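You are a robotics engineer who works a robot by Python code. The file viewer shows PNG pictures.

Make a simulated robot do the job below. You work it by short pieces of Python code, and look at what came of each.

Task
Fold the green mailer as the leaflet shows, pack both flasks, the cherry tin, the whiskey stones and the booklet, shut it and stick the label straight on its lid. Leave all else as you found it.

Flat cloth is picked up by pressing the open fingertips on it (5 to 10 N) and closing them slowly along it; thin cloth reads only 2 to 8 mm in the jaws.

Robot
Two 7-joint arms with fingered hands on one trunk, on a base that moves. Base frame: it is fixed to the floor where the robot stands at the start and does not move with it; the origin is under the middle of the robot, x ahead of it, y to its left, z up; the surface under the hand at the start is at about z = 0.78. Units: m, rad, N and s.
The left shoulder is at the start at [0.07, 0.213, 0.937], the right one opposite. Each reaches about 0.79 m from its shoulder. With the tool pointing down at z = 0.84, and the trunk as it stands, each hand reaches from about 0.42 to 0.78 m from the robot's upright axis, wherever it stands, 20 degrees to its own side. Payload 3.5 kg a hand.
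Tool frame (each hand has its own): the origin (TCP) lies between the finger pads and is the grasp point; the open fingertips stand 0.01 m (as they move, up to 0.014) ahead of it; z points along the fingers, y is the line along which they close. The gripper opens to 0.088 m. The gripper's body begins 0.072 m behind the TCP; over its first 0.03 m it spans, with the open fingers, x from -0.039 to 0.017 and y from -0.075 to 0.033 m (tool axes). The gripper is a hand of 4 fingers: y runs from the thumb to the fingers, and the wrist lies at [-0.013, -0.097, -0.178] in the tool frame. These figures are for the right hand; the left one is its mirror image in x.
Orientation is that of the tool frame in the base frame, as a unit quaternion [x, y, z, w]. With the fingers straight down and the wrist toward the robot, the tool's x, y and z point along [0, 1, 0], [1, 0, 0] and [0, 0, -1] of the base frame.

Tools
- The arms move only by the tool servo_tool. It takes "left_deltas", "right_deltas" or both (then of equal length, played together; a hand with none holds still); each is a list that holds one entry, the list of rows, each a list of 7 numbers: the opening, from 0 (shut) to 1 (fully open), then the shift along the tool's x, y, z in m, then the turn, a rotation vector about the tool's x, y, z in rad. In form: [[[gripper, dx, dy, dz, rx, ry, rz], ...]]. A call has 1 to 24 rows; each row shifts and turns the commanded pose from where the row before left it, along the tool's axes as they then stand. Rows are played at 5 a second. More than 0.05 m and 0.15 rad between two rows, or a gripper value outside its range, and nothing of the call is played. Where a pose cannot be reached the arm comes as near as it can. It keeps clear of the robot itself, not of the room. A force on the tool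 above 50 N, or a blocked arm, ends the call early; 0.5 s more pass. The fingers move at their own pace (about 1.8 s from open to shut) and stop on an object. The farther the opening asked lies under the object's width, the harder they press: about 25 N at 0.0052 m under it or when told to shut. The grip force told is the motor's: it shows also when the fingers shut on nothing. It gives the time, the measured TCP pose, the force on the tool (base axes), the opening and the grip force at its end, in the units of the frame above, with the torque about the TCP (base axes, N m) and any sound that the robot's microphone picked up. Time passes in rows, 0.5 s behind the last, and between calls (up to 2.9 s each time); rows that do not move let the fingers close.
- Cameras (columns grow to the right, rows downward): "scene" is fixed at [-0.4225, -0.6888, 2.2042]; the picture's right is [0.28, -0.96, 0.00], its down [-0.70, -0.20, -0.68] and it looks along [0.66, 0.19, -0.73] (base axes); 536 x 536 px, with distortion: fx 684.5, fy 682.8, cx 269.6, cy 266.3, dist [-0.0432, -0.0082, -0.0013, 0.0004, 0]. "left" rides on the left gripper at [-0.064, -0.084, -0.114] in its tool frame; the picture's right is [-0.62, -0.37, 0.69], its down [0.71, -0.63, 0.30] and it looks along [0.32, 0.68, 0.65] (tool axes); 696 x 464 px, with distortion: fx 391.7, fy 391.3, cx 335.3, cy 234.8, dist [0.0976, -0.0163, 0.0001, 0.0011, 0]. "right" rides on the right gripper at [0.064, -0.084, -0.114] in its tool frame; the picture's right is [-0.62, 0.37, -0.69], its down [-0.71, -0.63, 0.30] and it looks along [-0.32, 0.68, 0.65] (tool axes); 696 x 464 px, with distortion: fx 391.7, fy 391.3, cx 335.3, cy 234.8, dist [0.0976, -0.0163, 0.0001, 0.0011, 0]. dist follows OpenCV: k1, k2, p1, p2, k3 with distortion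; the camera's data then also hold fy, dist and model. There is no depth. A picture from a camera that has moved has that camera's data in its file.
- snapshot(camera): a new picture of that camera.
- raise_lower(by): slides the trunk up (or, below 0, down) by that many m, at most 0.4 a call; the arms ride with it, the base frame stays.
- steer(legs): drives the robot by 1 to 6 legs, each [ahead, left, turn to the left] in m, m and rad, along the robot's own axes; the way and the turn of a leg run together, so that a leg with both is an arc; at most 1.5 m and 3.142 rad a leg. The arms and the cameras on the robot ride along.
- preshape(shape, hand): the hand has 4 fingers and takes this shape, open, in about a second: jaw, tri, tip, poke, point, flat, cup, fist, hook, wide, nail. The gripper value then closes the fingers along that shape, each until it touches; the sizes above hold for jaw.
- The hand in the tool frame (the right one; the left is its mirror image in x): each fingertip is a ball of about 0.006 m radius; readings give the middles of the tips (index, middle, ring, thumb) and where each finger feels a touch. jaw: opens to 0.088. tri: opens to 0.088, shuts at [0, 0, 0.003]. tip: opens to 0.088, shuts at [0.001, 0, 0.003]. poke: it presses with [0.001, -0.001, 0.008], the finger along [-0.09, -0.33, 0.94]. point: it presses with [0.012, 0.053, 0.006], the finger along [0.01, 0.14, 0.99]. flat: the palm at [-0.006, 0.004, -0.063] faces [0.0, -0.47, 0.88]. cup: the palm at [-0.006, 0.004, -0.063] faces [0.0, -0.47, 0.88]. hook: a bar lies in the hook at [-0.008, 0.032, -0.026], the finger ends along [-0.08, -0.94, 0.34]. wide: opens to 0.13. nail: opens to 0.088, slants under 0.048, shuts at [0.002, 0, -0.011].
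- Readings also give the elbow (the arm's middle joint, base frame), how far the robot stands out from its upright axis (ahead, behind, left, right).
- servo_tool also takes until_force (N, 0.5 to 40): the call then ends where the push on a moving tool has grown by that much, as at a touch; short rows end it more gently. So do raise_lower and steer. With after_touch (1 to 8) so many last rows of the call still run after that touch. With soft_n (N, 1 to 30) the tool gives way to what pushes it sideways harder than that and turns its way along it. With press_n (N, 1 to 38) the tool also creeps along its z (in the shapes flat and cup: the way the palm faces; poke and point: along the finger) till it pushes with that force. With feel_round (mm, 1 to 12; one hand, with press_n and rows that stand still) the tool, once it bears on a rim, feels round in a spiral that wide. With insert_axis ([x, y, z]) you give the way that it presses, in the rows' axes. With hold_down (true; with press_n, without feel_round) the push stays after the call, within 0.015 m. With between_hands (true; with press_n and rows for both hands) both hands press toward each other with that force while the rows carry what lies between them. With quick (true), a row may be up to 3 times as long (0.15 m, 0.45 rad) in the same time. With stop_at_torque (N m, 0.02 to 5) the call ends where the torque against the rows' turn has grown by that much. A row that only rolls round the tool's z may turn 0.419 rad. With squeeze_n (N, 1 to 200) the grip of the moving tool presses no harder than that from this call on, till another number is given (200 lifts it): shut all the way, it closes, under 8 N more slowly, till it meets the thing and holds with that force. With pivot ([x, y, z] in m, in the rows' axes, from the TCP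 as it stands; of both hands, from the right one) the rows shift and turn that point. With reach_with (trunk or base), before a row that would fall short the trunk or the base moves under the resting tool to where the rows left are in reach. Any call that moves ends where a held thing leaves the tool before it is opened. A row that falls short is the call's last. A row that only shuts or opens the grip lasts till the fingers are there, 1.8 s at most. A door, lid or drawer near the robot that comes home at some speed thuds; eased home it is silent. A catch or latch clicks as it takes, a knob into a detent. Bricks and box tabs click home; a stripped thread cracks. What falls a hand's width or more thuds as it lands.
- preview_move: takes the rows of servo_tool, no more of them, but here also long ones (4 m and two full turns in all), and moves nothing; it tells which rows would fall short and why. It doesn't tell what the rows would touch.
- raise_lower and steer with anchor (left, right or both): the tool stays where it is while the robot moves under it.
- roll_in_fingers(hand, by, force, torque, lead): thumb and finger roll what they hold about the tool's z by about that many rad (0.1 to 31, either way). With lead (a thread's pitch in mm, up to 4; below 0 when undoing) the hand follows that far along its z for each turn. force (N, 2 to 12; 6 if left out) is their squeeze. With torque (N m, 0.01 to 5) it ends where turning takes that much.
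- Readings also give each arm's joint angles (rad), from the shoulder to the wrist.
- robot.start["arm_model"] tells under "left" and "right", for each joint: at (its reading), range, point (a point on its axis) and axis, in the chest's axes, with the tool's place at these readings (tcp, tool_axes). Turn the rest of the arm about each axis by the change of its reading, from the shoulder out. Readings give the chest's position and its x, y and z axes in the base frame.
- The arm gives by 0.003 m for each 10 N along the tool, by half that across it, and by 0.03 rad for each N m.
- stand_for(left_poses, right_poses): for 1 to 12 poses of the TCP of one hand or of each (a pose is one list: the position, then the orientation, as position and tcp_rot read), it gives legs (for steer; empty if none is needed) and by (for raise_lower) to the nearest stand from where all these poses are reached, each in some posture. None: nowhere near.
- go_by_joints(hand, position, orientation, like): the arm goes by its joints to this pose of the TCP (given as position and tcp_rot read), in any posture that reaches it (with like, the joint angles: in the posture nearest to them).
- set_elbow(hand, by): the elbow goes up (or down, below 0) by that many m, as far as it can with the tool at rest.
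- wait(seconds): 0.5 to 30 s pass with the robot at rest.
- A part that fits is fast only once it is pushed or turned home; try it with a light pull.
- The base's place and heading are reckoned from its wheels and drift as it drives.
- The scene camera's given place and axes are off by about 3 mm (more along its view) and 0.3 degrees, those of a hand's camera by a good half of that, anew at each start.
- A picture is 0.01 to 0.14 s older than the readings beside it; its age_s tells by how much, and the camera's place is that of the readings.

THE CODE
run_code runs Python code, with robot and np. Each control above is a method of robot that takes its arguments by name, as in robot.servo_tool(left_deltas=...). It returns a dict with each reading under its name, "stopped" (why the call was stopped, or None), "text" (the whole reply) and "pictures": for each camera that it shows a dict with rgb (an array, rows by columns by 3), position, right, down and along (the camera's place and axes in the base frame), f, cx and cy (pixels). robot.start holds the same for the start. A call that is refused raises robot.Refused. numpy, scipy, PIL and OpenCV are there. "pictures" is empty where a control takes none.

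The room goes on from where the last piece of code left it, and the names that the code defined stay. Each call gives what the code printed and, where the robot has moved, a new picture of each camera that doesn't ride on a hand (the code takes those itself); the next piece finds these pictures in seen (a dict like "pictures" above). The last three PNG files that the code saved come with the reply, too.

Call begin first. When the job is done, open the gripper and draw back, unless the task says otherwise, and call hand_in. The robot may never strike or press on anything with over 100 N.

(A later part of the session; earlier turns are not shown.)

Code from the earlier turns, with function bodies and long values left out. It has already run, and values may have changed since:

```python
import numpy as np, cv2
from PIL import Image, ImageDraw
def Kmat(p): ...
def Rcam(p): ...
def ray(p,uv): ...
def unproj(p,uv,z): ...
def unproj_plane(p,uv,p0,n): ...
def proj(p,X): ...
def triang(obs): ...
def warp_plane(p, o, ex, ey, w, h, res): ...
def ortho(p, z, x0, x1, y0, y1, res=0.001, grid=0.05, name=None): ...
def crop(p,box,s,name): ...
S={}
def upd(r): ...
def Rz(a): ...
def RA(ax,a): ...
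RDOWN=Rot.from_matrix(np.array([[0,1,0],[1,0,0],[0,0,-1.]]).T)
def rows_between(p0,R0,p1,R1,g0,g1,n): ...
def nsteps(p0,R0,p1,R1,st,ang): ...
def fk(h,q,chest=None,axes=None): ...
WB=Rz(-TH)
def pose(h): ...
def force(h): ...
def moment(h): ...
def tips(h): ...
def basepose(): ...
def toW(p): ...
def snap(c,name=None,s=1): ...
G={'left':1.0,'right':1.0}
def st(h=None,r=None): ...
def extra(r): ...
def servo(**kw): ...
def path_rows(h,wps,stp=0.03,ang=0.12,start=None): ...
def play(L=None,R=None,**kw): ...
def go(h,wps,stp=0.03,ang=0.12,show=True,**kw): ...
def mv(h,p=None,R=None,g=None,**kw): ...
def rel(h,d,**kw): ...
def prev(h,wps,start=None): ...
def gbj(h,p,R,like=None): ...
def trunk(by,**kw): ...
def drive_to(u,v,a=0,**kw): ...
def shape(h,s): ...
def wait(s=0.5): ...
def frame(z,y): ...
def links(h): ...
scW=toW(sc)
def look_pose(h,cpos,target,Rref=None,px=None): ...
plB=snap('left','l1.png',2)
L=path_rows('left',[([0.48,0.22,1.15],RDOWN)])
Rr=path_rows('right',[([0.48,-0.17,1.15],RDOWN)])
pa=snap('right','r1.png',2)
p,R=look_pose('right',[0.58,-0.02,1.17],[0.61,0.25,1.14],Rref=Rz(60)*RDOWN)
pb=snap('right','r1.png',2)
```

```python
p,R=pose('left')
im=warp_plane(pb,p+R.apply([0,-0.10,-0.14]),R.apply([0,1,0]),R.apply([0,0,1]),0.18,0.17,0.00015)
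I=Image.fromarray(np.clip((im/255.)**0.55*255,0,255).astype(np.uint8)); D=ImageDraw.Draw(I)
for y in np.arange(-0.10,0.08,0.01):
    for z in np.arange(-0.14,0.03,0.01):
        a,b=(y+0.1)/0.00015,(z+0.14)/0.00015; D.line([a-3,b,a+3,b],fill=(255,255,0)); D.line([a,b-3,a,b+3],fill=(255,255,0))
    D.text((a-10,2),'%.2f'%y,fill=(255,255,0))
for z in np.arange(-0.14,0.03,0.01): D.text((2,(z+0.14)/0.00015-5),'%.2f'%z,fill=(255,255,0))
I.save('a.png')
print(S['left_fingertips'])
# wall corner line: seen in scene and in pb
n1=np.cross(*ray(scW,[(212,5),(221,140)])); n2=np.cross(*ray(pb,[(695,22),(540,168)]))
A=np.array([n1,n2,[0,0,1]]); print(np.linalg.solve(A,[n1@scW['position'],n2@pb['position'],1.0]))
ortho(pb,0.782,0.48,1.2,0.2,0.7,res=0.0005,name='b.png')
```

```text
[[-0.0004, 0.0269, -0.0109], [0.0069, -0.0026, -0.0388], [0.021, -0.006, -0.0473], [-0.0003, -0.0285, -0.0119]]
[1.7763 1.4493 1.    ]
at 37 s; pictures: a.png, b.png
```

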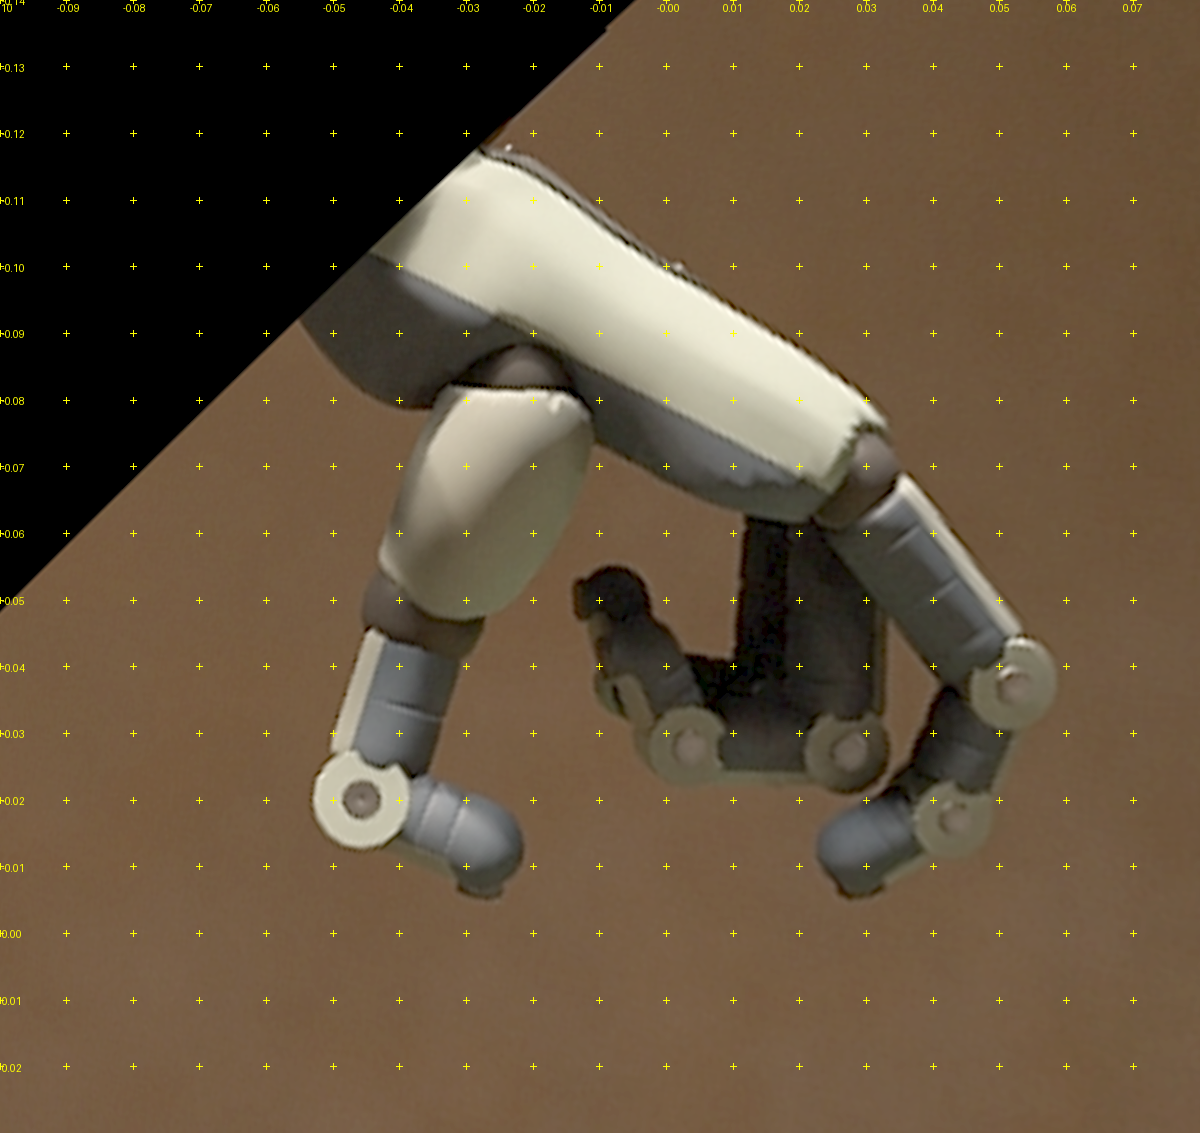

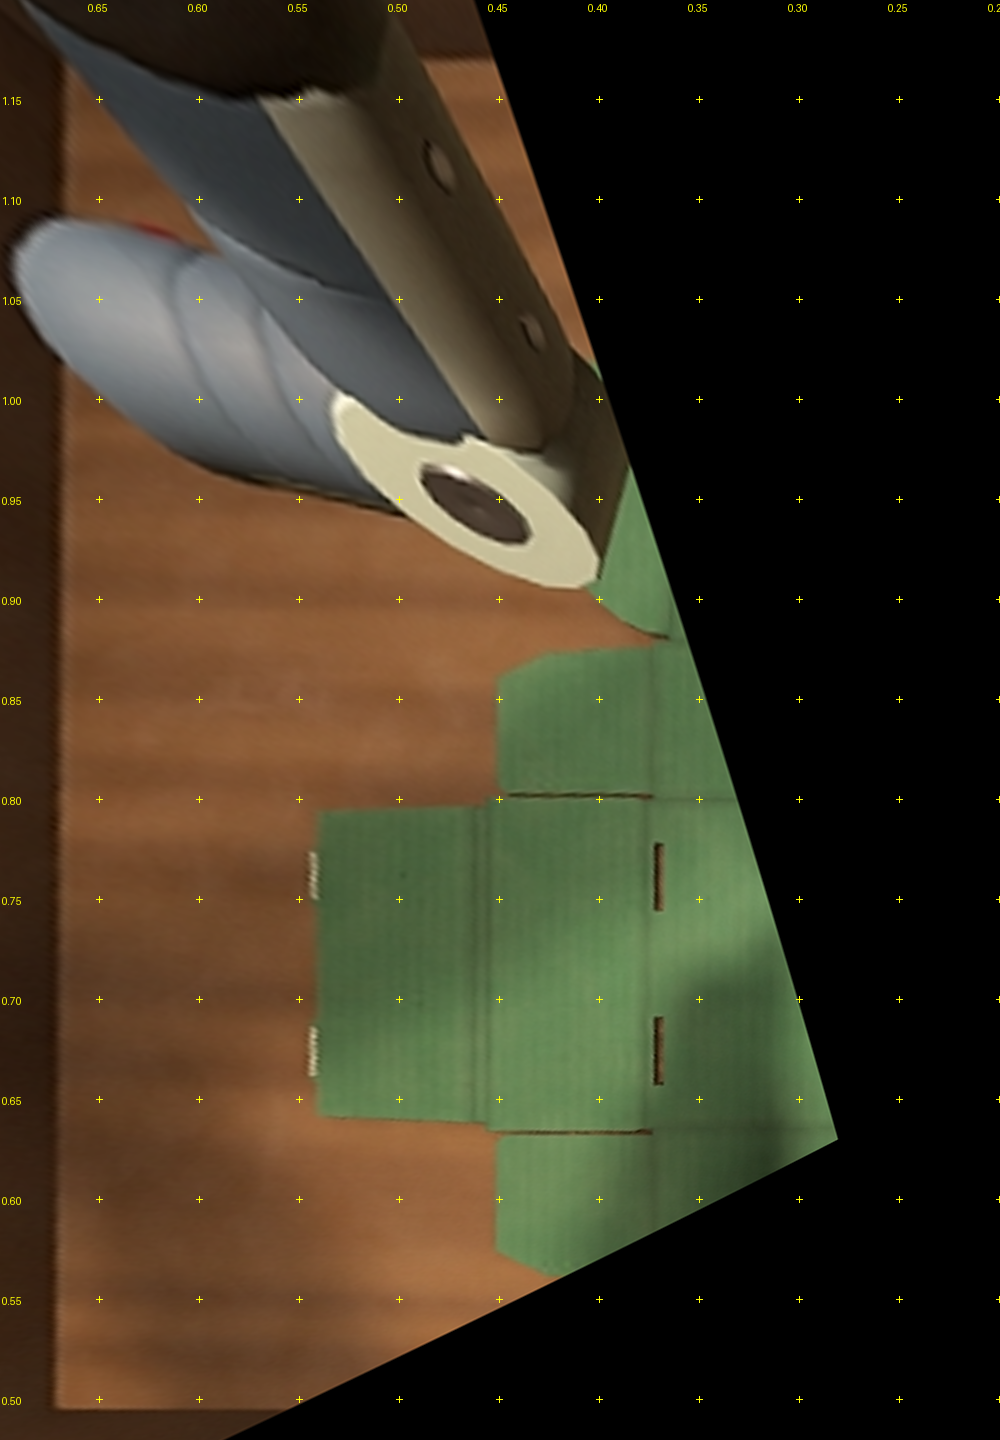

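```python
print('skirting',unproj(scW,[(60,412),(98,388)],0.0))
L=path_rows('left',[([0.62,0.36,1.05],Rz(-30)*RDOWN)]); Rr=path_rows('right',[([0.55,0.0,1.05],RDOWN)])
play(L=L,R=Rr)
trunk(-0.12)
shape('left','poke'); print(S['left_fingertips']); print(S['stands out'])
mv('right',[0.525,0.08,0.82],Rz(90)*RDOWN)
print(S['right_fingertips'], links('right'))
```

```text
skirting [[0.3329 0.6856 0.    ]
 [0.4955 0.6772 0.    ]]
   {"left joints allow a turn about the tool's z of": [3.665, -2.618], "right joints allow a turn about the tool's z of": [1.92, -3.491]}
chest [0.1522, 0.0619, 1.0682]
[[-0.0022, 0.0052, 0.004], [0.008, -0.0018, -0.0365], [0.0216, -0.0062, -0.0405], [-0.0086, 0.0023, -0.0313]]
[0.567, 0.265, 0.493, 0.369]
   {"right joints allow a turn about the tool's z of": [2.967, -1.92]}
R p [0.5248 0.0792 0.8187] y [ 0.  1. -0.] z [ 0. -0. -1.] F [ 0.  -0.2  0.6] w 0.0431 gf 0.1
[[0.001, 0.0281, -0.0098], [-0.008, -0.0032, -0.0398], [-0.0211, -0.006, -0.0461], [0.0, -0.028, -0.0113]] [[ 0.167  -0.0147  1.0653]
 [ 0.167  -0.0822  1.0653]
 [ 0.2338 -0.12    1.1094]
 [ 0.4084 -0.1933  1.1969]
 [ 0.5103 -0.0573  1.0518]
 [ 0.5347 -0.0166  0.9971]
 [ 0.5349  0.0163  0.9531]]
at 48 s; pictures: scene
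```

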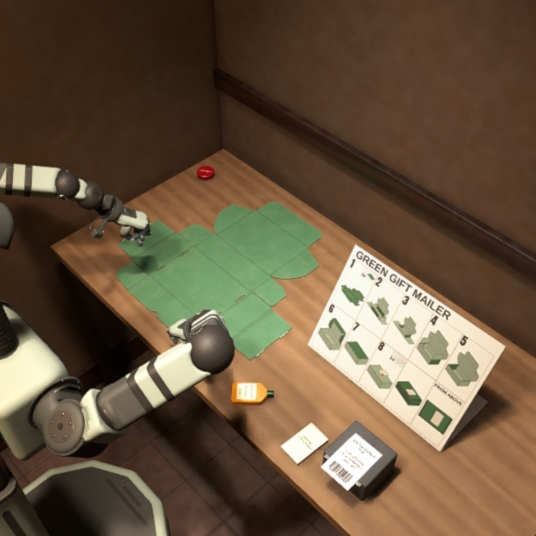

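```python
rel('right',[0,0,0.04])
drive_to(0.10,0.09,0)
def touch(h,d,dist,f=3,stp=0.002,**kw):
    p,R=pose(h); d=np.array(d,float); d/=np.linalg.norm(d)
    n=int(min(24,np.ceil(dist/stp)))
    rows=rows_between(p,R,p+d*dist,R,None,G[h],n)
    r=play(**{h[0].upper():rows},until_force=f,**kw); st(h); return r
mv('right',[0.52,0.12,0.795],Rz(90)*RDOWN)
r=touch('right',[0,0,-1],0.03,2.5,0.0015)
print(r['text'])
print(tips('right'))
```

```text
{"right joints allow a turn about the tool's z of": [2.618, -1.92]}
R p [0.526  0.0786 0.8572] y [ 0.  1. -0.] z [ 0. -0. -1.] F [-0.4 -0.1 -0.1] w 0.0431 gf 0.0
base [0.105  0.091  0.0186]
   {"right joints allow a turn about the tool's z of": [1.92, -1.745]}
R p [0.5197 0.1228 0.7948] y [ 0.01  1.   -0.01] z [ 0.   -0.01 -1.  ] F [-0.1 -0.2 -0.1] w 0.0431 gf 0.0
  STOPPED: stopped in row 16 (right hand): the force on the tool changed by as much as was asked; the commanded pose now lies on the row's line, as far along as the tool got
   {'right_touch': [[0.0026, 0.0265, -0.0038], None, None, None], "right joints allow a turn about the tool's z of": [2.094, -1.571], 'stopped in row 16 (right hand)': "the force on the tool changed by as much as was asked; the commanded pose now lies on the row's line, as far along as the tool got"}
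R p [0.5195 0.1217 0.777 ] y [-0.  1. -0.] z [ 0. -0. -1.] F [0.1 0.5 0.6] w 0.0434 gf 0.1
t: 55.1
left_position: [0.7015, -0.0413, 0.9317]
left_tcp_rot: [0.968, 0.253, 0.002, 0.001]
left_contact_force: [-0.1, 0.9, -0.3]
left_moment: [0.03, 0.01, 0.01]
left_grip_width: 0.0
left_grip_force: 0.1
left_shape: poke
left_fingertips: [[-0.0016, 0.0005, 0.0041], [0.0079, -0.0038, -0.0396], [0.0208, -0.0055, -0.0459], [-0.0049, -0.0028, -0.0335]]
left_joint angles: [2.543, 0.796, 0.525, 1.92, 0.515, -0.188, -0.991]
left_elbow: [0.5262, 0.2737, 1.235]
right_position: [0.5094, -0.1588, 0.777]
right_tcp_rot: [0.261, 0.965, -0.002, 0.0]
right_contact_force: [0.3, 0.4, 0.6]
right_moment: [0.05, -0.03, -0.01]
right_grip_width: 0.0434
right_grip_force: 0.1
right_shape: nail
right_fingertips: [[0.0001, 0.0286, -0.0115], [-0.008, -0.0032, -0.0398], [-0.0211, -0.006, -0.0461], [0.0001, -0.0276, -0.011]]
right_touch: [[0.0026, 0.0265, -0.0038], -, -, -]
right_joint angles: [1.99, 0.22, 0.709, 1.848, 0.087, -0.188, -1.478]
right_elbow: [0.3011, -0.3727, 1.1644]
right joints allow a turn about the tool's z of: [2.094, -1.571]
trunk travel left (down, up): [-0.63, 0.21]
robot x, y, heading: [0.1367, 0.0251, -0.532]
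stands out: [0.567, 0.265, 0.493, 0.324]
chest position: [0.1378, 0.0262, 1.0661]
chest axes: [[0.8618, -0.5073, -0.0033], [0.5073, 0.8618, -0.001], [0.0034, -0.0008, 1.0]]
stopped in row 16 (right hand): the force on the tool changed by as much as was asked; the commanded pose now lies on the row's line, as far along as the tool got
[[0.5193 0.1504 0.7884]
 [0.5275 0.1187 0.8168]
 [0.5406 0.116  0.8231]
 [0.5195 0.0942 0.7881]]
at 55 s; pictures: scene
```

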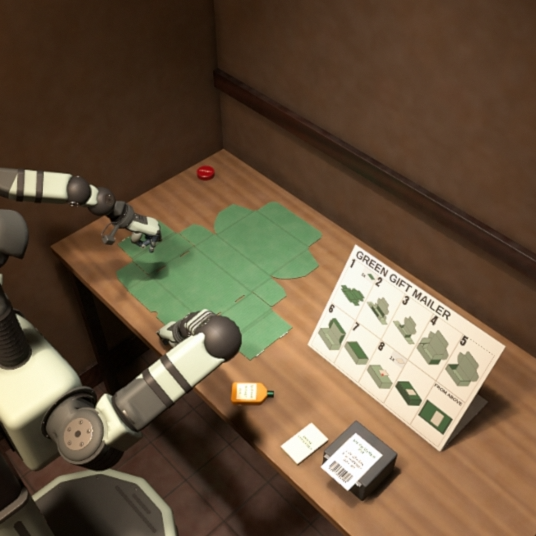

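```python
ZT=0.781
def extra(r):
    keys=set(robot.start.keys())
    e={k:v for k,v in r.items() if k not in keys and 'joints allow' not in k and not k.startswith('stopped')}
    if r.get('stopped'): print('  STOPPED:',r['stopped'][:150])
    if e: print('  ',e)
def at(h,pt,R,loc): return np.array(pt,float)-R.apply(loc)
def pitch(a,yaw=0): return Rz(yaw)*RA([0,-1,0],a)*RDOWN   # a>0: fingers point ahead
rel('right',[0,0,0.05])
RLh=pitch(0,-70)
POKE=np.array([-0.0016,0.0005,0.0041])
G['left']=0.0
print(prev('left',[(at('left',[0.745,0.30,0.80],RLh,POKE),RLh)]))
mv('left',at('left',[0.745,0.30,0.83],RLh,POKE),RLh)
print(S['left_fingertips'],S['stands out'])
mv('left',at('left',[0.745,0.30,0.797],RLh,POKE),RLh)
touch('left',[0,0,-1],0.02,3,0.0015); print(tips('left')[0])
THN=np.array([0,-0.028,-0.0113])
RT=pitch(8)
mv('right',at('right',[0.542,0.19,0.83],RT,THN),RT)
mv('right',at('right',[0.542,0.19,0.797],RT,THN),RT)
touch('right',[0,0,-1],0.02,2,0.001); print(tips('right'))
pr=snap('right','r1.png',2); pl=snap('left','l1.png',2)
```

```text
R p [0.5175 0.118  0.8282] y [-0.  1. -0.] z [-0. -0. -1.] F [-0.1  0.8  0. ] w 0.043 gf 0.0
every row is in reach
left fingertips at the last pose, as now bent (base frame): [[0.794, -0.118, 0.8], [0.805, -0.116, 0.843], [0.818, -0.117, 0.849], [0.792, -0.115, 0.837]]
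L p [0.7503 0.3011 0.8305] y [ 0.34 -0.94  0.  ] z [-0. -0. -1.] F [-1.5 -0.2 -0.7] w 0.0 gf 0.0
[[-0.0016, 0.0005, 0.0041], [0.0079, -0.0038, -0.0396], [0.0208, -0.0055, -0.0459], [-0.0049, -0.0028, -0.0335]] [0.693, 0.265, 0.386, 0.336]
L p [0.7468 0.3029 0.8024] y [ 0.34 -0.94  0.  ] z [ 0.  0. -1.] F [ 0.6 -0.4  0.4] w 0.0 gf 0.0
  STOPPED: stopped in row 12 (left hand): the force on the tool changed by as much as was asked; the commanded pose now lies on the row's line, as far along as t
L p [0.7446 0.3014 0.792 ] y [ 0.34 -0.94 -0.  ] z [-0.  0. -1.] F [0.2 0.3 1.2] w 0.0 gf 0.0
[0.7403 0.3023 0.7902]
R p [0.5699 0.1903 0.8198] y [0.99 0.   0.14] z [ 0.14  0.   -0.99] F [0.4 0.3 0.9] w 0.043 gf 0.1
R p [0.5721 0.1909 0.7907] y [ 0.99 -0.    0.13] z [ 0.13 -0.   -0.99] F [0.2 0.1 0. ] w 0.043 gf 0.0
  STOPPED: stopped in row 13 (right hand): the force on the tool changed by as much as was asked; the commanded pose now lies on the row's line, as far along as 
R p [0.5733 0.1901 0.7795] y [ 0.99 -0.    0.13] z [ 0.13 -0.   -0.99] F [-0.2 -0.4  0.6] w 0.043 gf 0.1
[[0.6001 0.1901 0.7948]
 [0.5647 0.1821 0.8185]
 [0.561  0.169  0.8244]
 [0.5438 0.1904 0.7859]]
at 68 s; pictures: scene, r1.png, l1.png
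```

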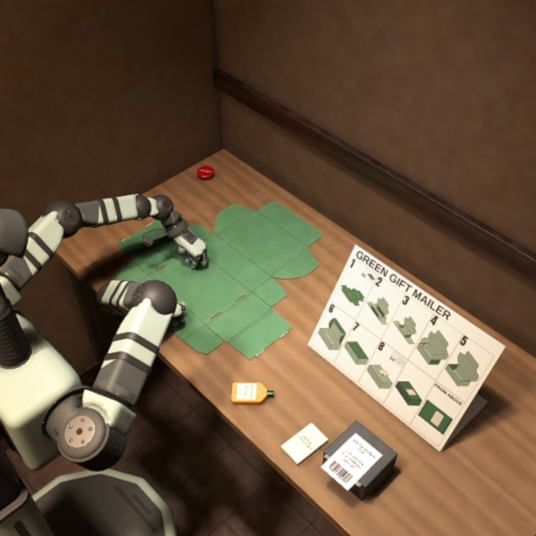

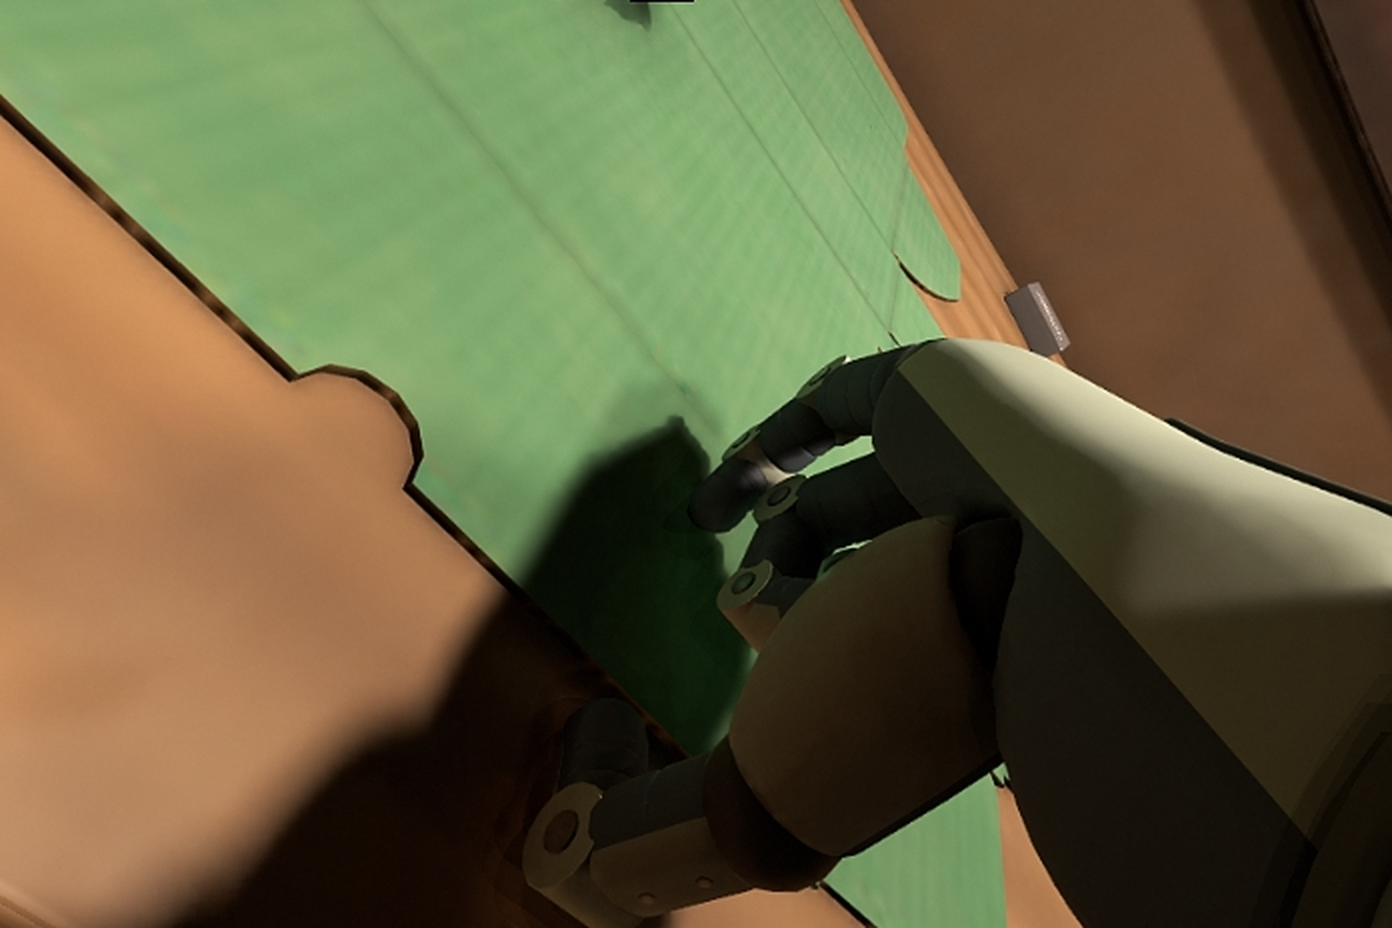

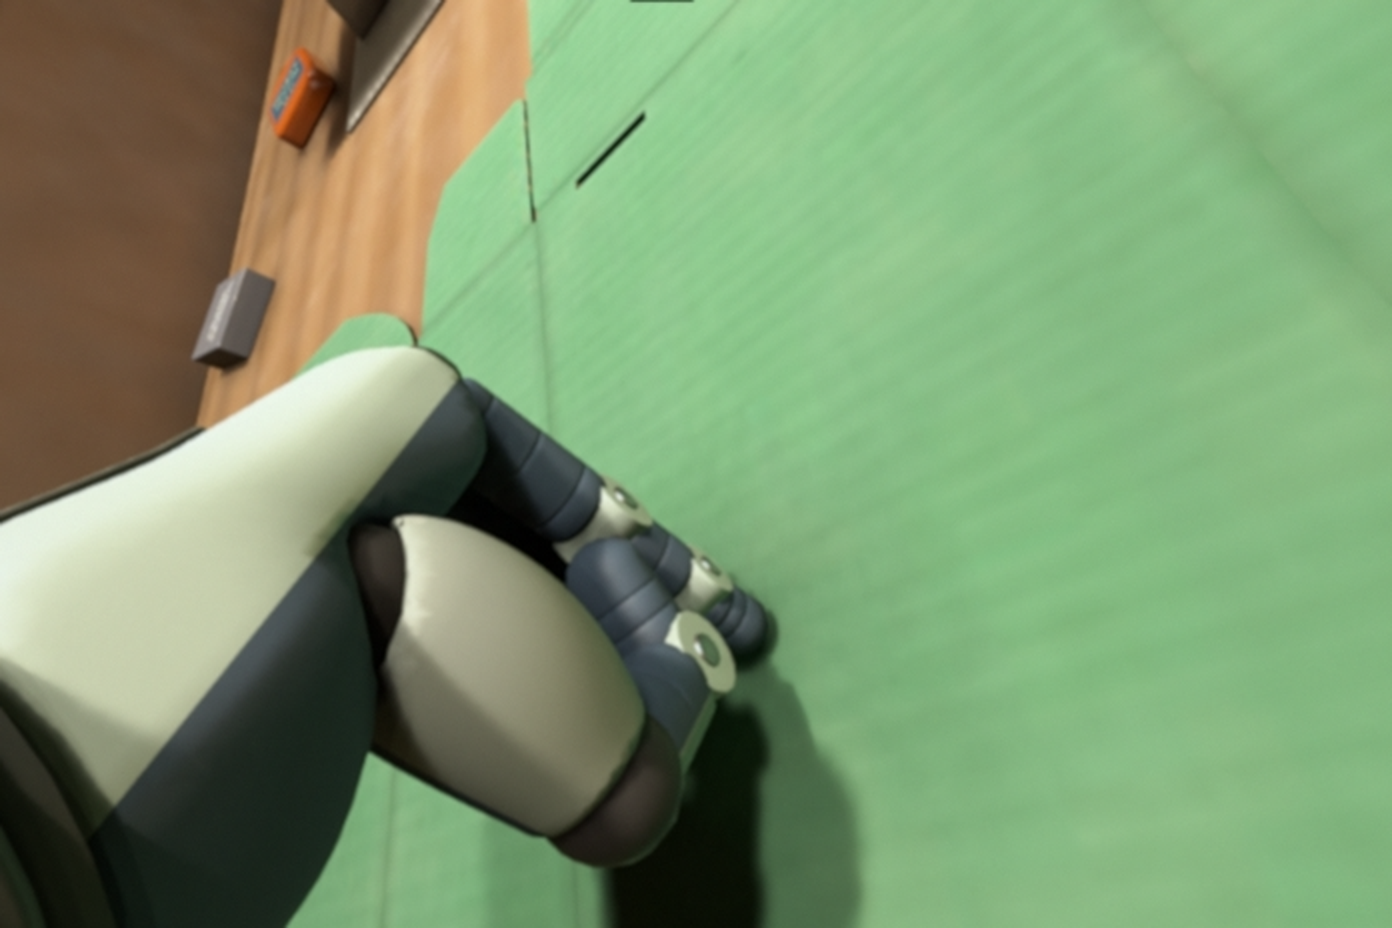

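```python
def still(h,n=3): return [[G[h],0,0,0,0,0,0] for _ in range(n)]
def hold(h,f=8):
    r=servo(**{h+'_deltas':[still(h,6)]},press_n=f,hold_down=True); st(h); return r
def gam(p,name,s=2,g=0.6,box=None):
    I=Image.fromarray(np.clip((p['rgb']/255.)**g*255,0,255).astype(np.uint8))
    if box: I=I.crop(box)
    I.resize((int(I.width*s),int(I.height*s)),Image.LANCZOS).save(name)
hold('left',8); print(tips('left')[0])
for i in range(4):
    p,R=pose('right')
    rows=rows_between(p,R,p+np.array([0.004,0,0]),R,None,G['right'],4)+still('right',2)
    r=servo(right_deltas=[rows],press_n=2); st(); print(tips('right')[3],S['right_fingertips'][3])
    if abs(force('right')[0])>4: break
pr=snap('right'); gam(pr,'r1.png')
```

```text
{'left_mean force': [-1.98, 0.05, 7.18], 'left_still pressing with': 8, 'left_touch': [[-0.0036, 0.0015, 0.0089], None, None, None], 'right_mean force': [-0.14, -0.07, 0.14]}
L p [0.7429 0.302  0.7916] y [ 0.34 -0.94  0.  ] z [ 0. -0. -1.] F [-2.5 -0.8  9.9] w 0.0 gf 0.2
[0.7404 0.3014 0.7896]
   {'left_mean force': [-2.79, 2.78, 8.44], 'left_still pressing with': 8, 'left_touch': [[-0.0042, 0.0021, 0.0085], None, None, None], 'right_mean force': [0.15, 0.54, 1.25], 'right_touch': [None, None, None, [-0.0021, -0.0268, -0.0032]]}
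L p [0.7426 0.3024 0.791 ] y [ 0.34 -0.94  0.  ] z [ 0. -0. -1.] F [-2.7  2.1  9.5] w 0.0 gf 0.1
R p [0.5764 0.1901 0.7793] y [ 0.99 -0.    0.14] z [ 0.14 -0.   -0.99] F [-0.3 -0.1  1.3] w 0.0431 gf 0.1
[0.5468 0.1898 0.786 ] [-0.0004, -0.0284, -0.0107]
   {'left_mean force': [-2.23, 3.09, 8.82], 'left_still pressing with': 8, 'left_touch': [[-0.0041, 0.0014, 0.0092], None, None, None], 'right_mean force': [-0.29, 0.46, 2.18], 'right_touch': [None, None, None, [-0.0024, -0.0241, -0.0038]]}
L p [0.7428 0.3024 0.7911] y [ 0.34 -0.94  0.  ] z [ 0. -0. -1.] F [-3.3  2.1  9.9] w 0.0 gf 0.2
R p [0.5818 0.19   0.7794] y [ 0.99 -0.    0.14] z [ 0.14 -0.   -0.99] F [-0.4  0.2  0.8] w 0.0444 gf 0.0
[0.5528 0.1897 0.7868] [-0.0004, -0.0277, -0.0113]
   {'left_mean force': [0.0, -0.05, 7.96], 'left_still pressing with': 8, 'left_touch': [[-0.0041, 0.0012, 0.0084], None, None, None], 'right_mean force': [-3.77, 0.96, 2.16], 'right_touch': [None, None, None, [0.0007, -0.025, -0.0059]]}
L p [0.743  0.3017 0.7919] y [ 0.34 -0.94  0.  ] z [ 0.01 -0.   -1.  ] F [ 1.6 -1.9  6.7] w 0.0 gf 0.2
R p [0.5854 0.1907 0.7799] y [0.99 0.   0.14] z [ 0.14 -0.   -0.99] F [-4.9 -0.5  2.5] w 0.0444 gf 0.2
[0.5564 0.1903 0.7873] [-0.0004, -0.0277, -0.0113]
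at 75 s; pictures: scene, r1.png
```

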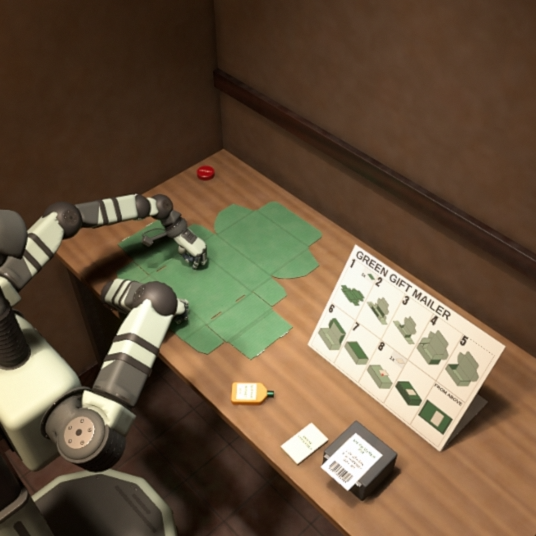

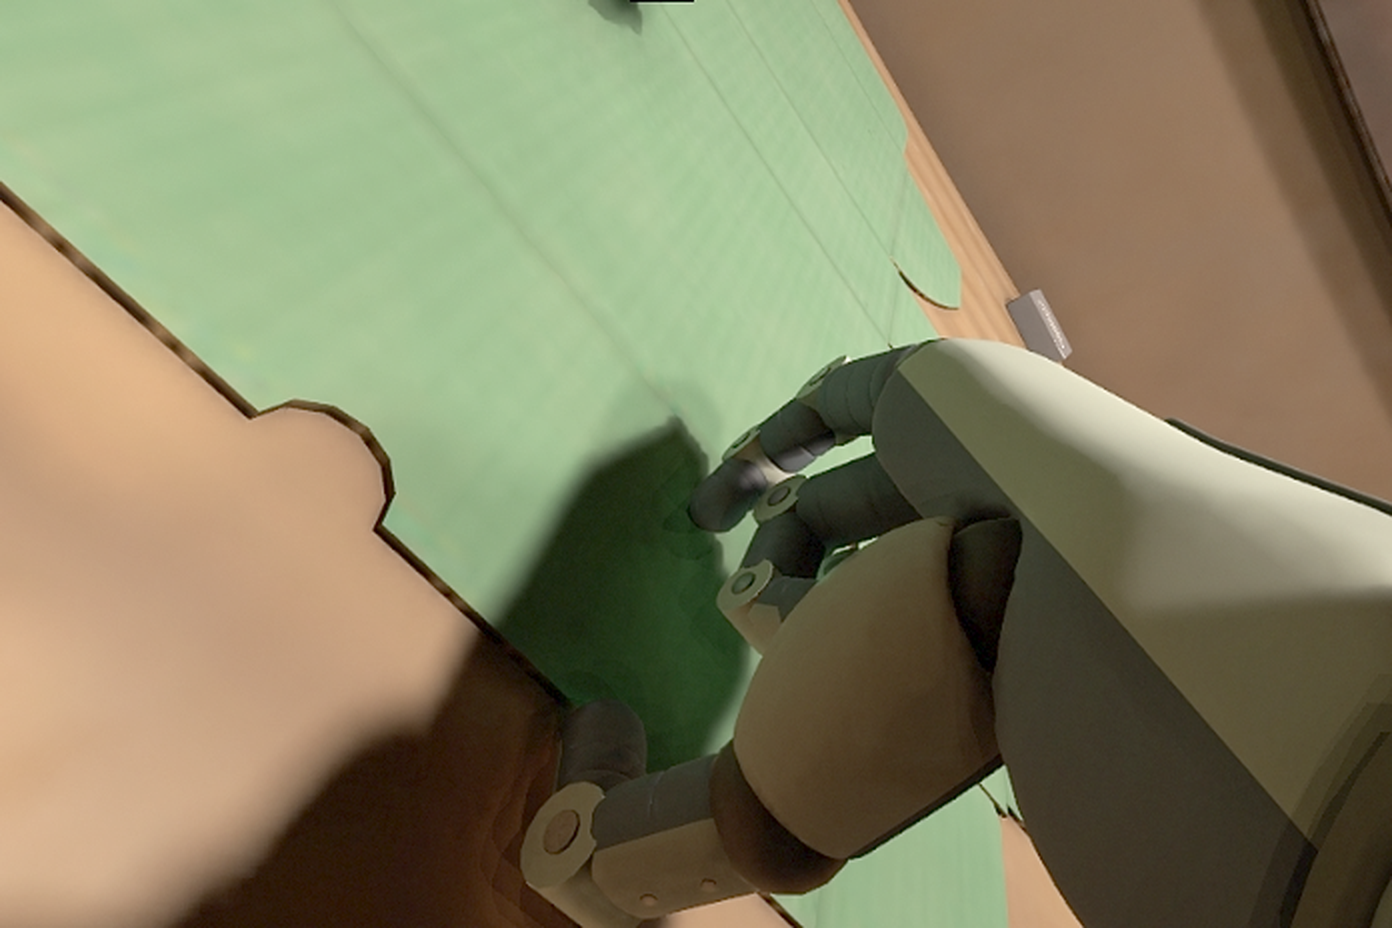

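```python
p,R=pose('right')
rows=rows_between(p,R,p+np.array([0.0008,0,0.009]),R,None,G['right'],6)+still('right',2)
r=servo(right_deltas=[rows]); st(); print(tips('right')[3],S['right_fingertips'][3])
pr=snap('right'); gam(pr,'r1.png')
```

```text
{'left_mean force': [-1.18, -1.98, 6.82], 'left_still pressing with': 8, 'left_touch': [[-0.0059, -0.0058, 0.0061], None, None, None], 'right_mean force': [0.05, -0.05, 0.07]}
L p [0.744  0.301  0.7885] y [ 0.34 -0.94  0.  ] z [ 0. -0. -1.] F [ 0.5 -2.3  8.5] w 0.0 gf 0.0
R p [0.5859 0.1915 0.7887] y [0.99 0.   0.13] z [ 0.13 -0.   -0.99] F [ 0.5 -0.6 -0.6] w 0.0443 gf 0.0
[0.5553 0.192  0.796 ] [0.0005, -0.0293, -0.0113]
at 76 s; pictures: scene, r1.png
```

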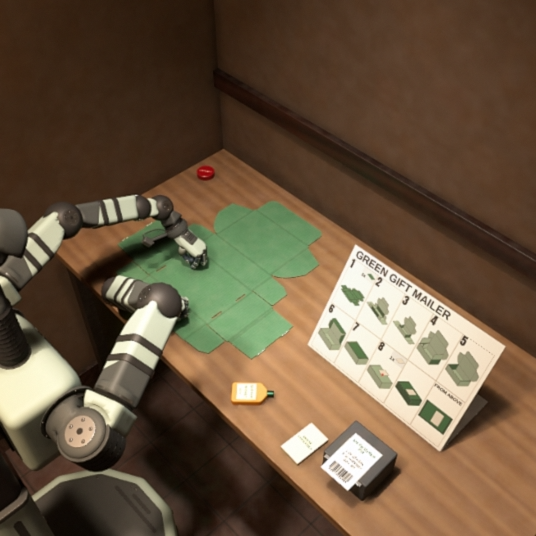

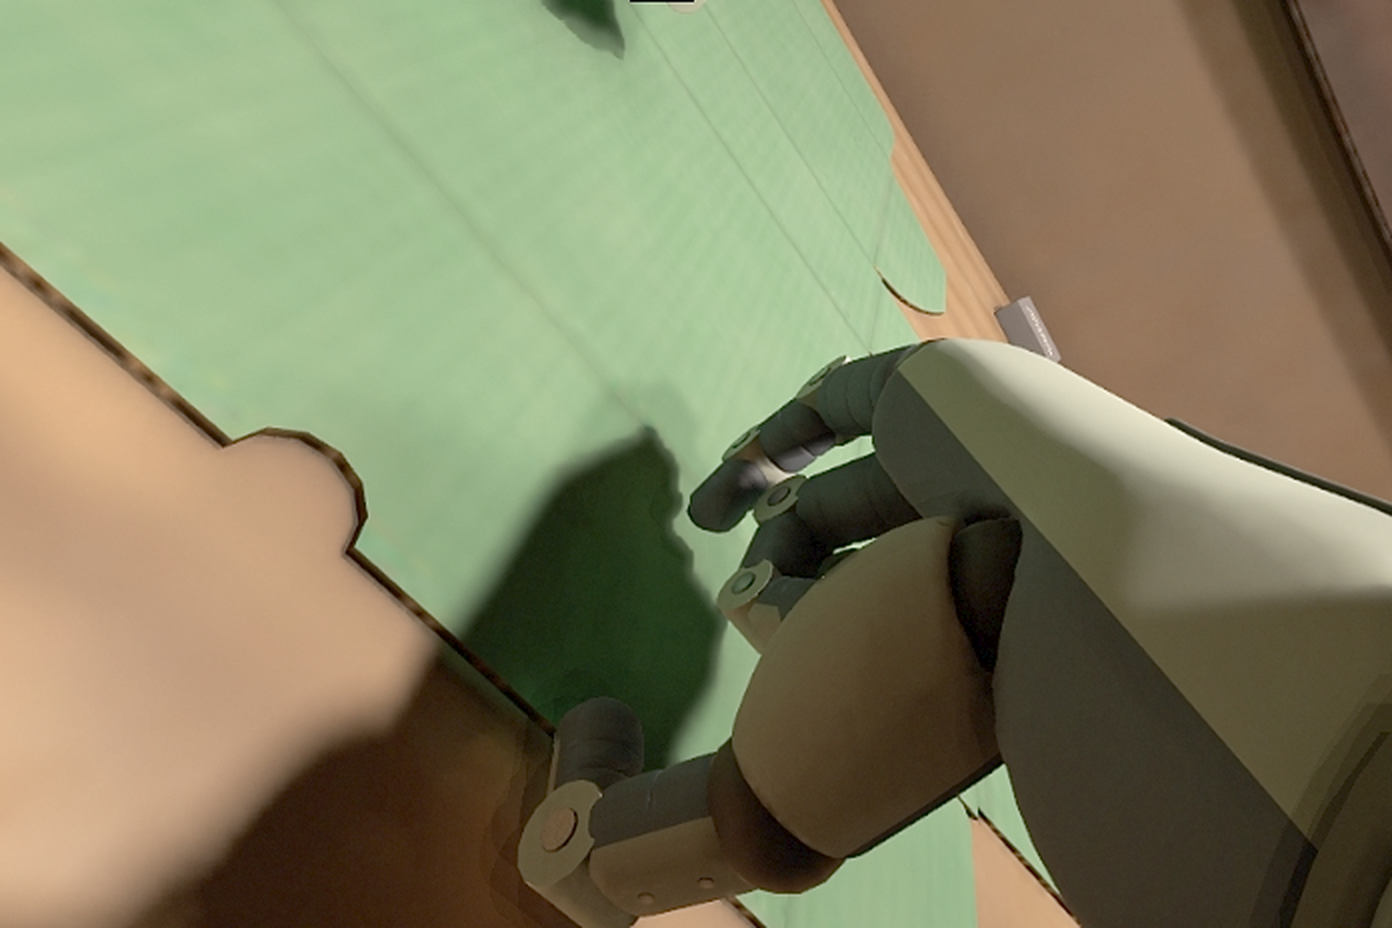

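```python
print(S['left_fingertips'])
a=ortho(pr,0.7825,0.50,0.95,0.05,0.45,res=0.0004,name='a.png')
s2=toW(seen['scene']); ortho(s2,0.7825,0.45,1.2,-0.2,0.7,res=0.0008,name='b.png')
```

```text
[[-0.0027, -0.0071, -0.0011], [0.0079, -0.0038, -0.0396], [0.0208, -0.0055, -0.0459], [-0.0049, -0.0028, -0.0335]]
at 76 s; pictures: a.png, b.png
```

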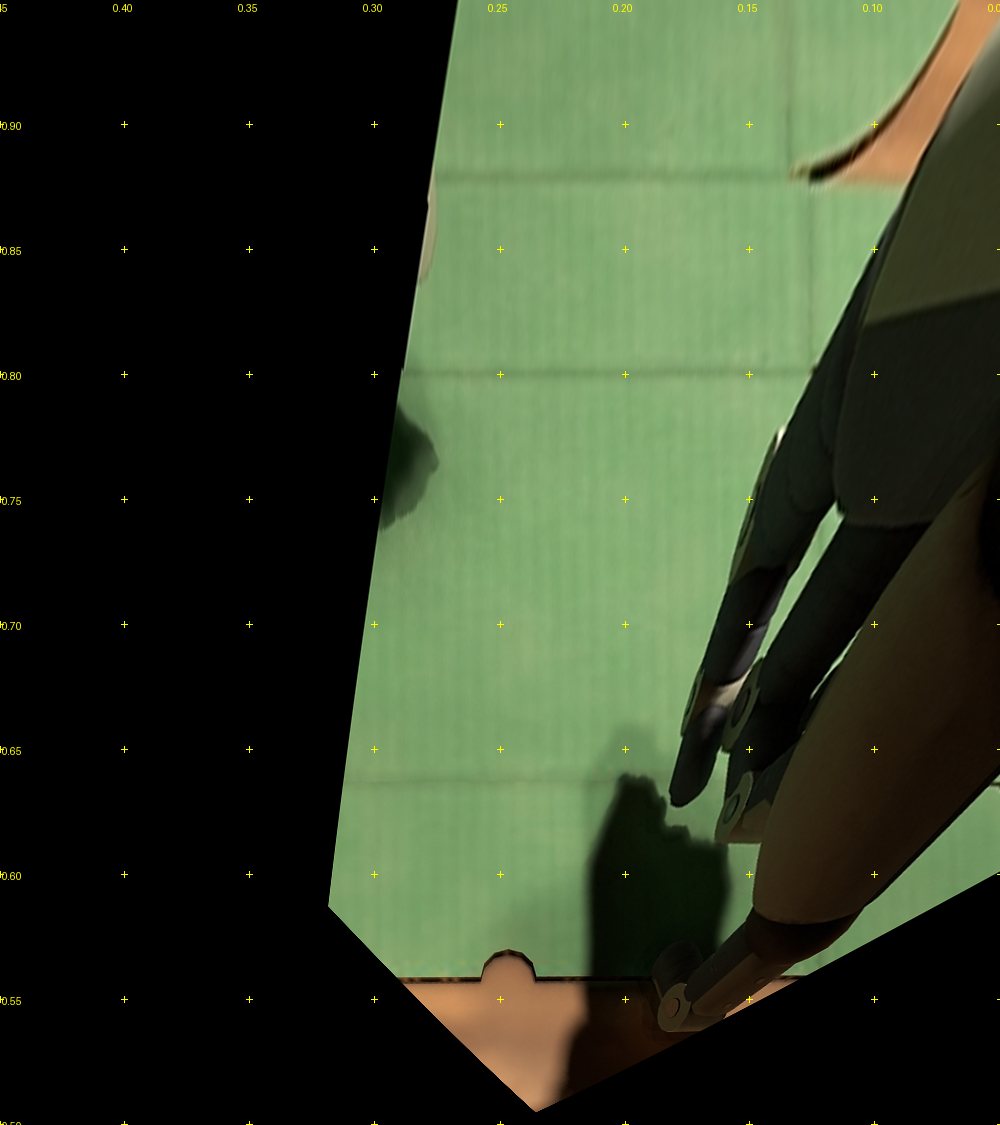

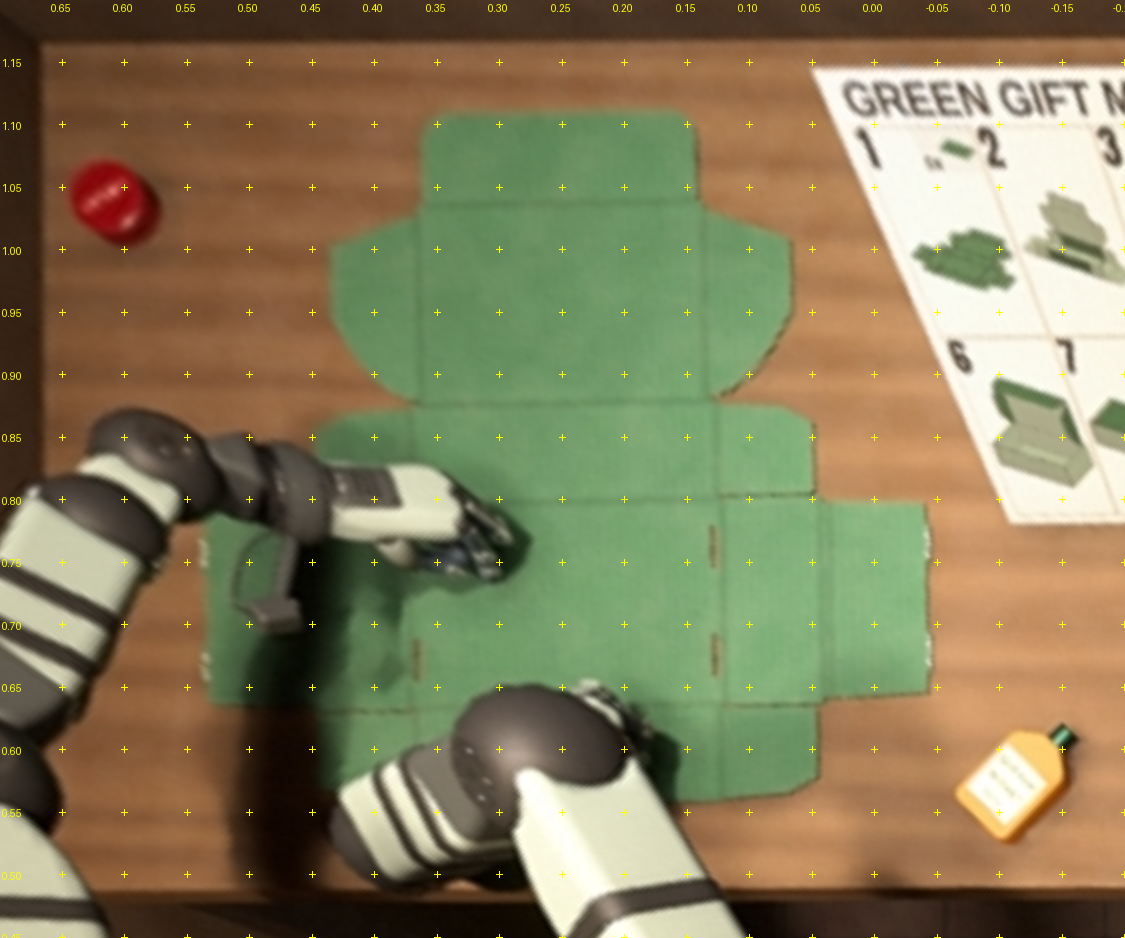

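```python
rel('left',[0,0,0.04]); shape('left','jaw'); 
RLh=pitch(0,-80)
mv('left',[0.745,0.26,0.80],RLh,g=0.6); wait(0.5); print(S['left_fingertips'])
touch('left',[0,0,-1],0.02,3,0.0015); hold('left',12); print(tips('left'))
RT=pitch(3)
mv('right',at('right',[0.546,0.225,0.797],RT,THN),RT)
touch('right',[0,0,-1],0.02,2,0.001); print(tips('right'))
for i in range(6):
    p,R=pose('right')
    rows=rows_between(p,R,p+np.array([0.003,0,0]),R,None,G['right'],3)+still('right',2)
    r=servo(right_deltas=[rows],press_n=4); st('right'); print(tips('right')[3],S['right_fingertips'][3])
    if r['right_mean force'] and abs(WB.apply(r['right_mean force'])[0])>4: break
pr=snap('right'); gam(pr,'r1.png')
```

```text
L p [0.7445 0.3036 0.8248] y [ 0.34 -0.94 -0.  ] z [-0.  0. -1.] F [ 0.4 -0.1  0.1] w 0.0 gf 0.0
L p [0.7438 0.2576 0.7983] y [ 0.18 -0.98  0.  ] z [ 0.01  0.   -1.  ] F [ 0.5  0.1 -0.1] w 0.0562 gf 0.8
   {'left_mean force': [0.3, 0.14, 0.45], 'right_mean force': [-0.03, 0.34, 0.05]}
[[-0.005, 0.0317, 0.0032], [0.0087, 0.0333, 0.0022], [0.0234, 0.0337, -0.0003], [0.001, -0.0322, 0.0028]]
  STOPPED: stopped in row 7 (left hand): the force on the tool changed by as much as was asked; the commanded pose now lies on the row's line, as far along as th
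   {'left_touch': [[-0.0075, 0.0351, 0.0105], None, None, None]}
L p [0.7442 0.2608 0.7932] y [ 0.18 -0.98  0.  ] z [ 0. -0. -1.] F [-0.5  0.3  1.1] w 0.0537 gf 0.1
   {'left_mean force': [-1.41, 0.9, 10.63], 'left_still pressing with': 12, 'left_touch': [[-0.0081, 0.0362, 0.0088], [0.0065, 0.0305, 0.0093], None, [-0.0032, -0.0384, 0.0094]], 'right_mean force': [-0.27, 0.16, -0.14]}
L p [0.7441 0.2594 0.7929] y [ 0.17 -0.98  0.  ] z [ 0.01  0.   -1.  ] F [-2.7  0.2 12.6] w 0.0541 gf 0.1
[[0.7447 0.2247 0.79  ]
 [0.7592 0.2292 0.7899]
 [0.773  0.2302 0.7934]
 [0.7379 0.2929 0.7896]]
   {'left_still pressing with': 12, 'left_touch': [[-0.0078, 0.0353, 0.0092], [0.0072, 0.0323, 0.0094], None, [-0.0025, -0.0379, 0.0087]]}
R p [0.5751 0.2253 0.7862] y [1.   0.   0.06] z [ 0.06 -0.01 -1.  ] F [-0.9  0.1 -0.1] w 0.0444 gf 0.1
  STOPPED: stopped in row 11 (right hand): the force on the tool changed by as much as was asked; the commanded pose now lies on the row's line, as far along as 
   {'left_still pressing with': 12, 'left_touch': [[-0.0091, 0.0351, 0.0105], [0.0057, 0.0362, 0.0101], None, [-0.0032, -0.0372, 0.0096]], 'right_touch': [[0.003, 0.0254, -0.0038], None, None, None]}
R p [0.5739 0.2272 0.7776] y [1.   0.   0.06] z [ 0.06 -0.01 -1.  ] F [1.2 0.7 2. ] w 0.0443 gf 0.1
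[[0.6018 0.2274 0.7907]
 [0.5685 0.2195 0.8172]
 [0.5653 0.2064 0.8234]
 [0.544  0.2278 0.7872]]
   {'left_mean force': [-0.56, -1.17, 11.93], 'left_still pressing with': 12, 'left_touch': [[-0.0088, 0.0359, 0.0086], [0.0068, 0.0327, 0.0094], None, [-0.0032, -0.0456, 0.0082]], 'right_mean force': [-1.69, 0.03, 4.12], 'right_touch': [[0.0032, 0.0262, -0.0037], None, None, [-0.0019, -0.025, -0.0035]]}
R p [0.577  0.2257 0.7772] y [1.   0.   0.06] z [ 0.06 -0.   -1.  ] F [-1.7 -0.3  4.5] w 0.0439 gf 0.0
[0.5471 0.2262 0.7867] [0.0005, -0.0293, -0.0113]
   {'left_mean force': [-0.24, -0.38, 12.81], 'left_still pressing with': 12, 'left_touch': [None, [0.0059, 0.0332, 0.0102], None, [-0.0036, -0.0365, 0.0097]], 'right_mean force': [-1.55, 0.86, 4.4], 'right_touch': [[0.0035, 0.0257, -0.0044], None, None, [-0.0018, -0.025, -0.0041]]}
R p [0.58   0.227  0.7775] y [1.   0.   0.06] z [ 0.06 -0.   -1.  ] F [-1.4 -0.5  5.6] w 0.0444 gf 0.1
[0.5499 0.2267 0.7866] [-0.0003, -0.0295, -0.0109]
   {'left_mean force': [-1.36, -1.1, 11.59], 'left_still pressing with': 12, 'left_touch': [[-0.0075, 0.0348, 0.0099], [0.0071, 0.0318, 0.0104], None, [-0.004, -0.0368, 0.0082]], 'right_mean force': [-0.46, 1.0, 4.62], 'right_touch': [[0.0029, 0.0259, -0.0046], None, None, None]}
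R p [0.5831 0.2278 0.7772] y [ 1.   -0.    0.06] z [ 0.06 -0.   -1.  ] F [-1.   0.6  4.4] w 0.0439 gf 0.1
[0.5531 0.228  0.7859] [0.0002, -0.0294, -0.0105]
   {'left_mean force': [-1.91, -1.65, 12.43], 'left_still pressing with': 12, 'left_touch': [None, [0.0061, 0.0312, 0.01], None, [-0.0028, -0.0372, 0.0096]], 'right_mean force': [-2.42, 1.3, 3.69], 'right_touch': [[0.0028, 0.0282, -0.0032], None, None, [0.0004, -0.0249, -0.0066]]}
R p [0.5842 0.2265 0.7781] y [1.   0.   0.05] z [ 0.05 -0.01 -1.  ] F [-3.   0.6  4. ] w 0.0454 gf 0.0
[0.5548 0.226  0.7864] [-0.0005, -0.0289, -0.0099]
   {'left_mean force': [-0.96, -1.57, 11.88], 'left_still pressing with': 12, 'left_touch': [None, [0.0068, 0.0312, 0.0099], None, [-0.0034, -0.0364, 0.0089]], 'right_mean force': [-5.52, 2.73, 4.62], 'right_touch': [[0.0028, 0.026, -0.0045], None, None, [-0.0009, -0.0245, -0.0065]]}
R p [0.5863 0.2272 0.7781] y [1.   0.   0.05] z [ 0.05 -0.   -1.  ] F [-6.7 -0.5  4.8] w 0.0445 gf 0.1
[0.5567 0.2273 0.7883] [0.0001, -0.029, -0.0117]
at 96 s; pictures: scene, r1.png
```

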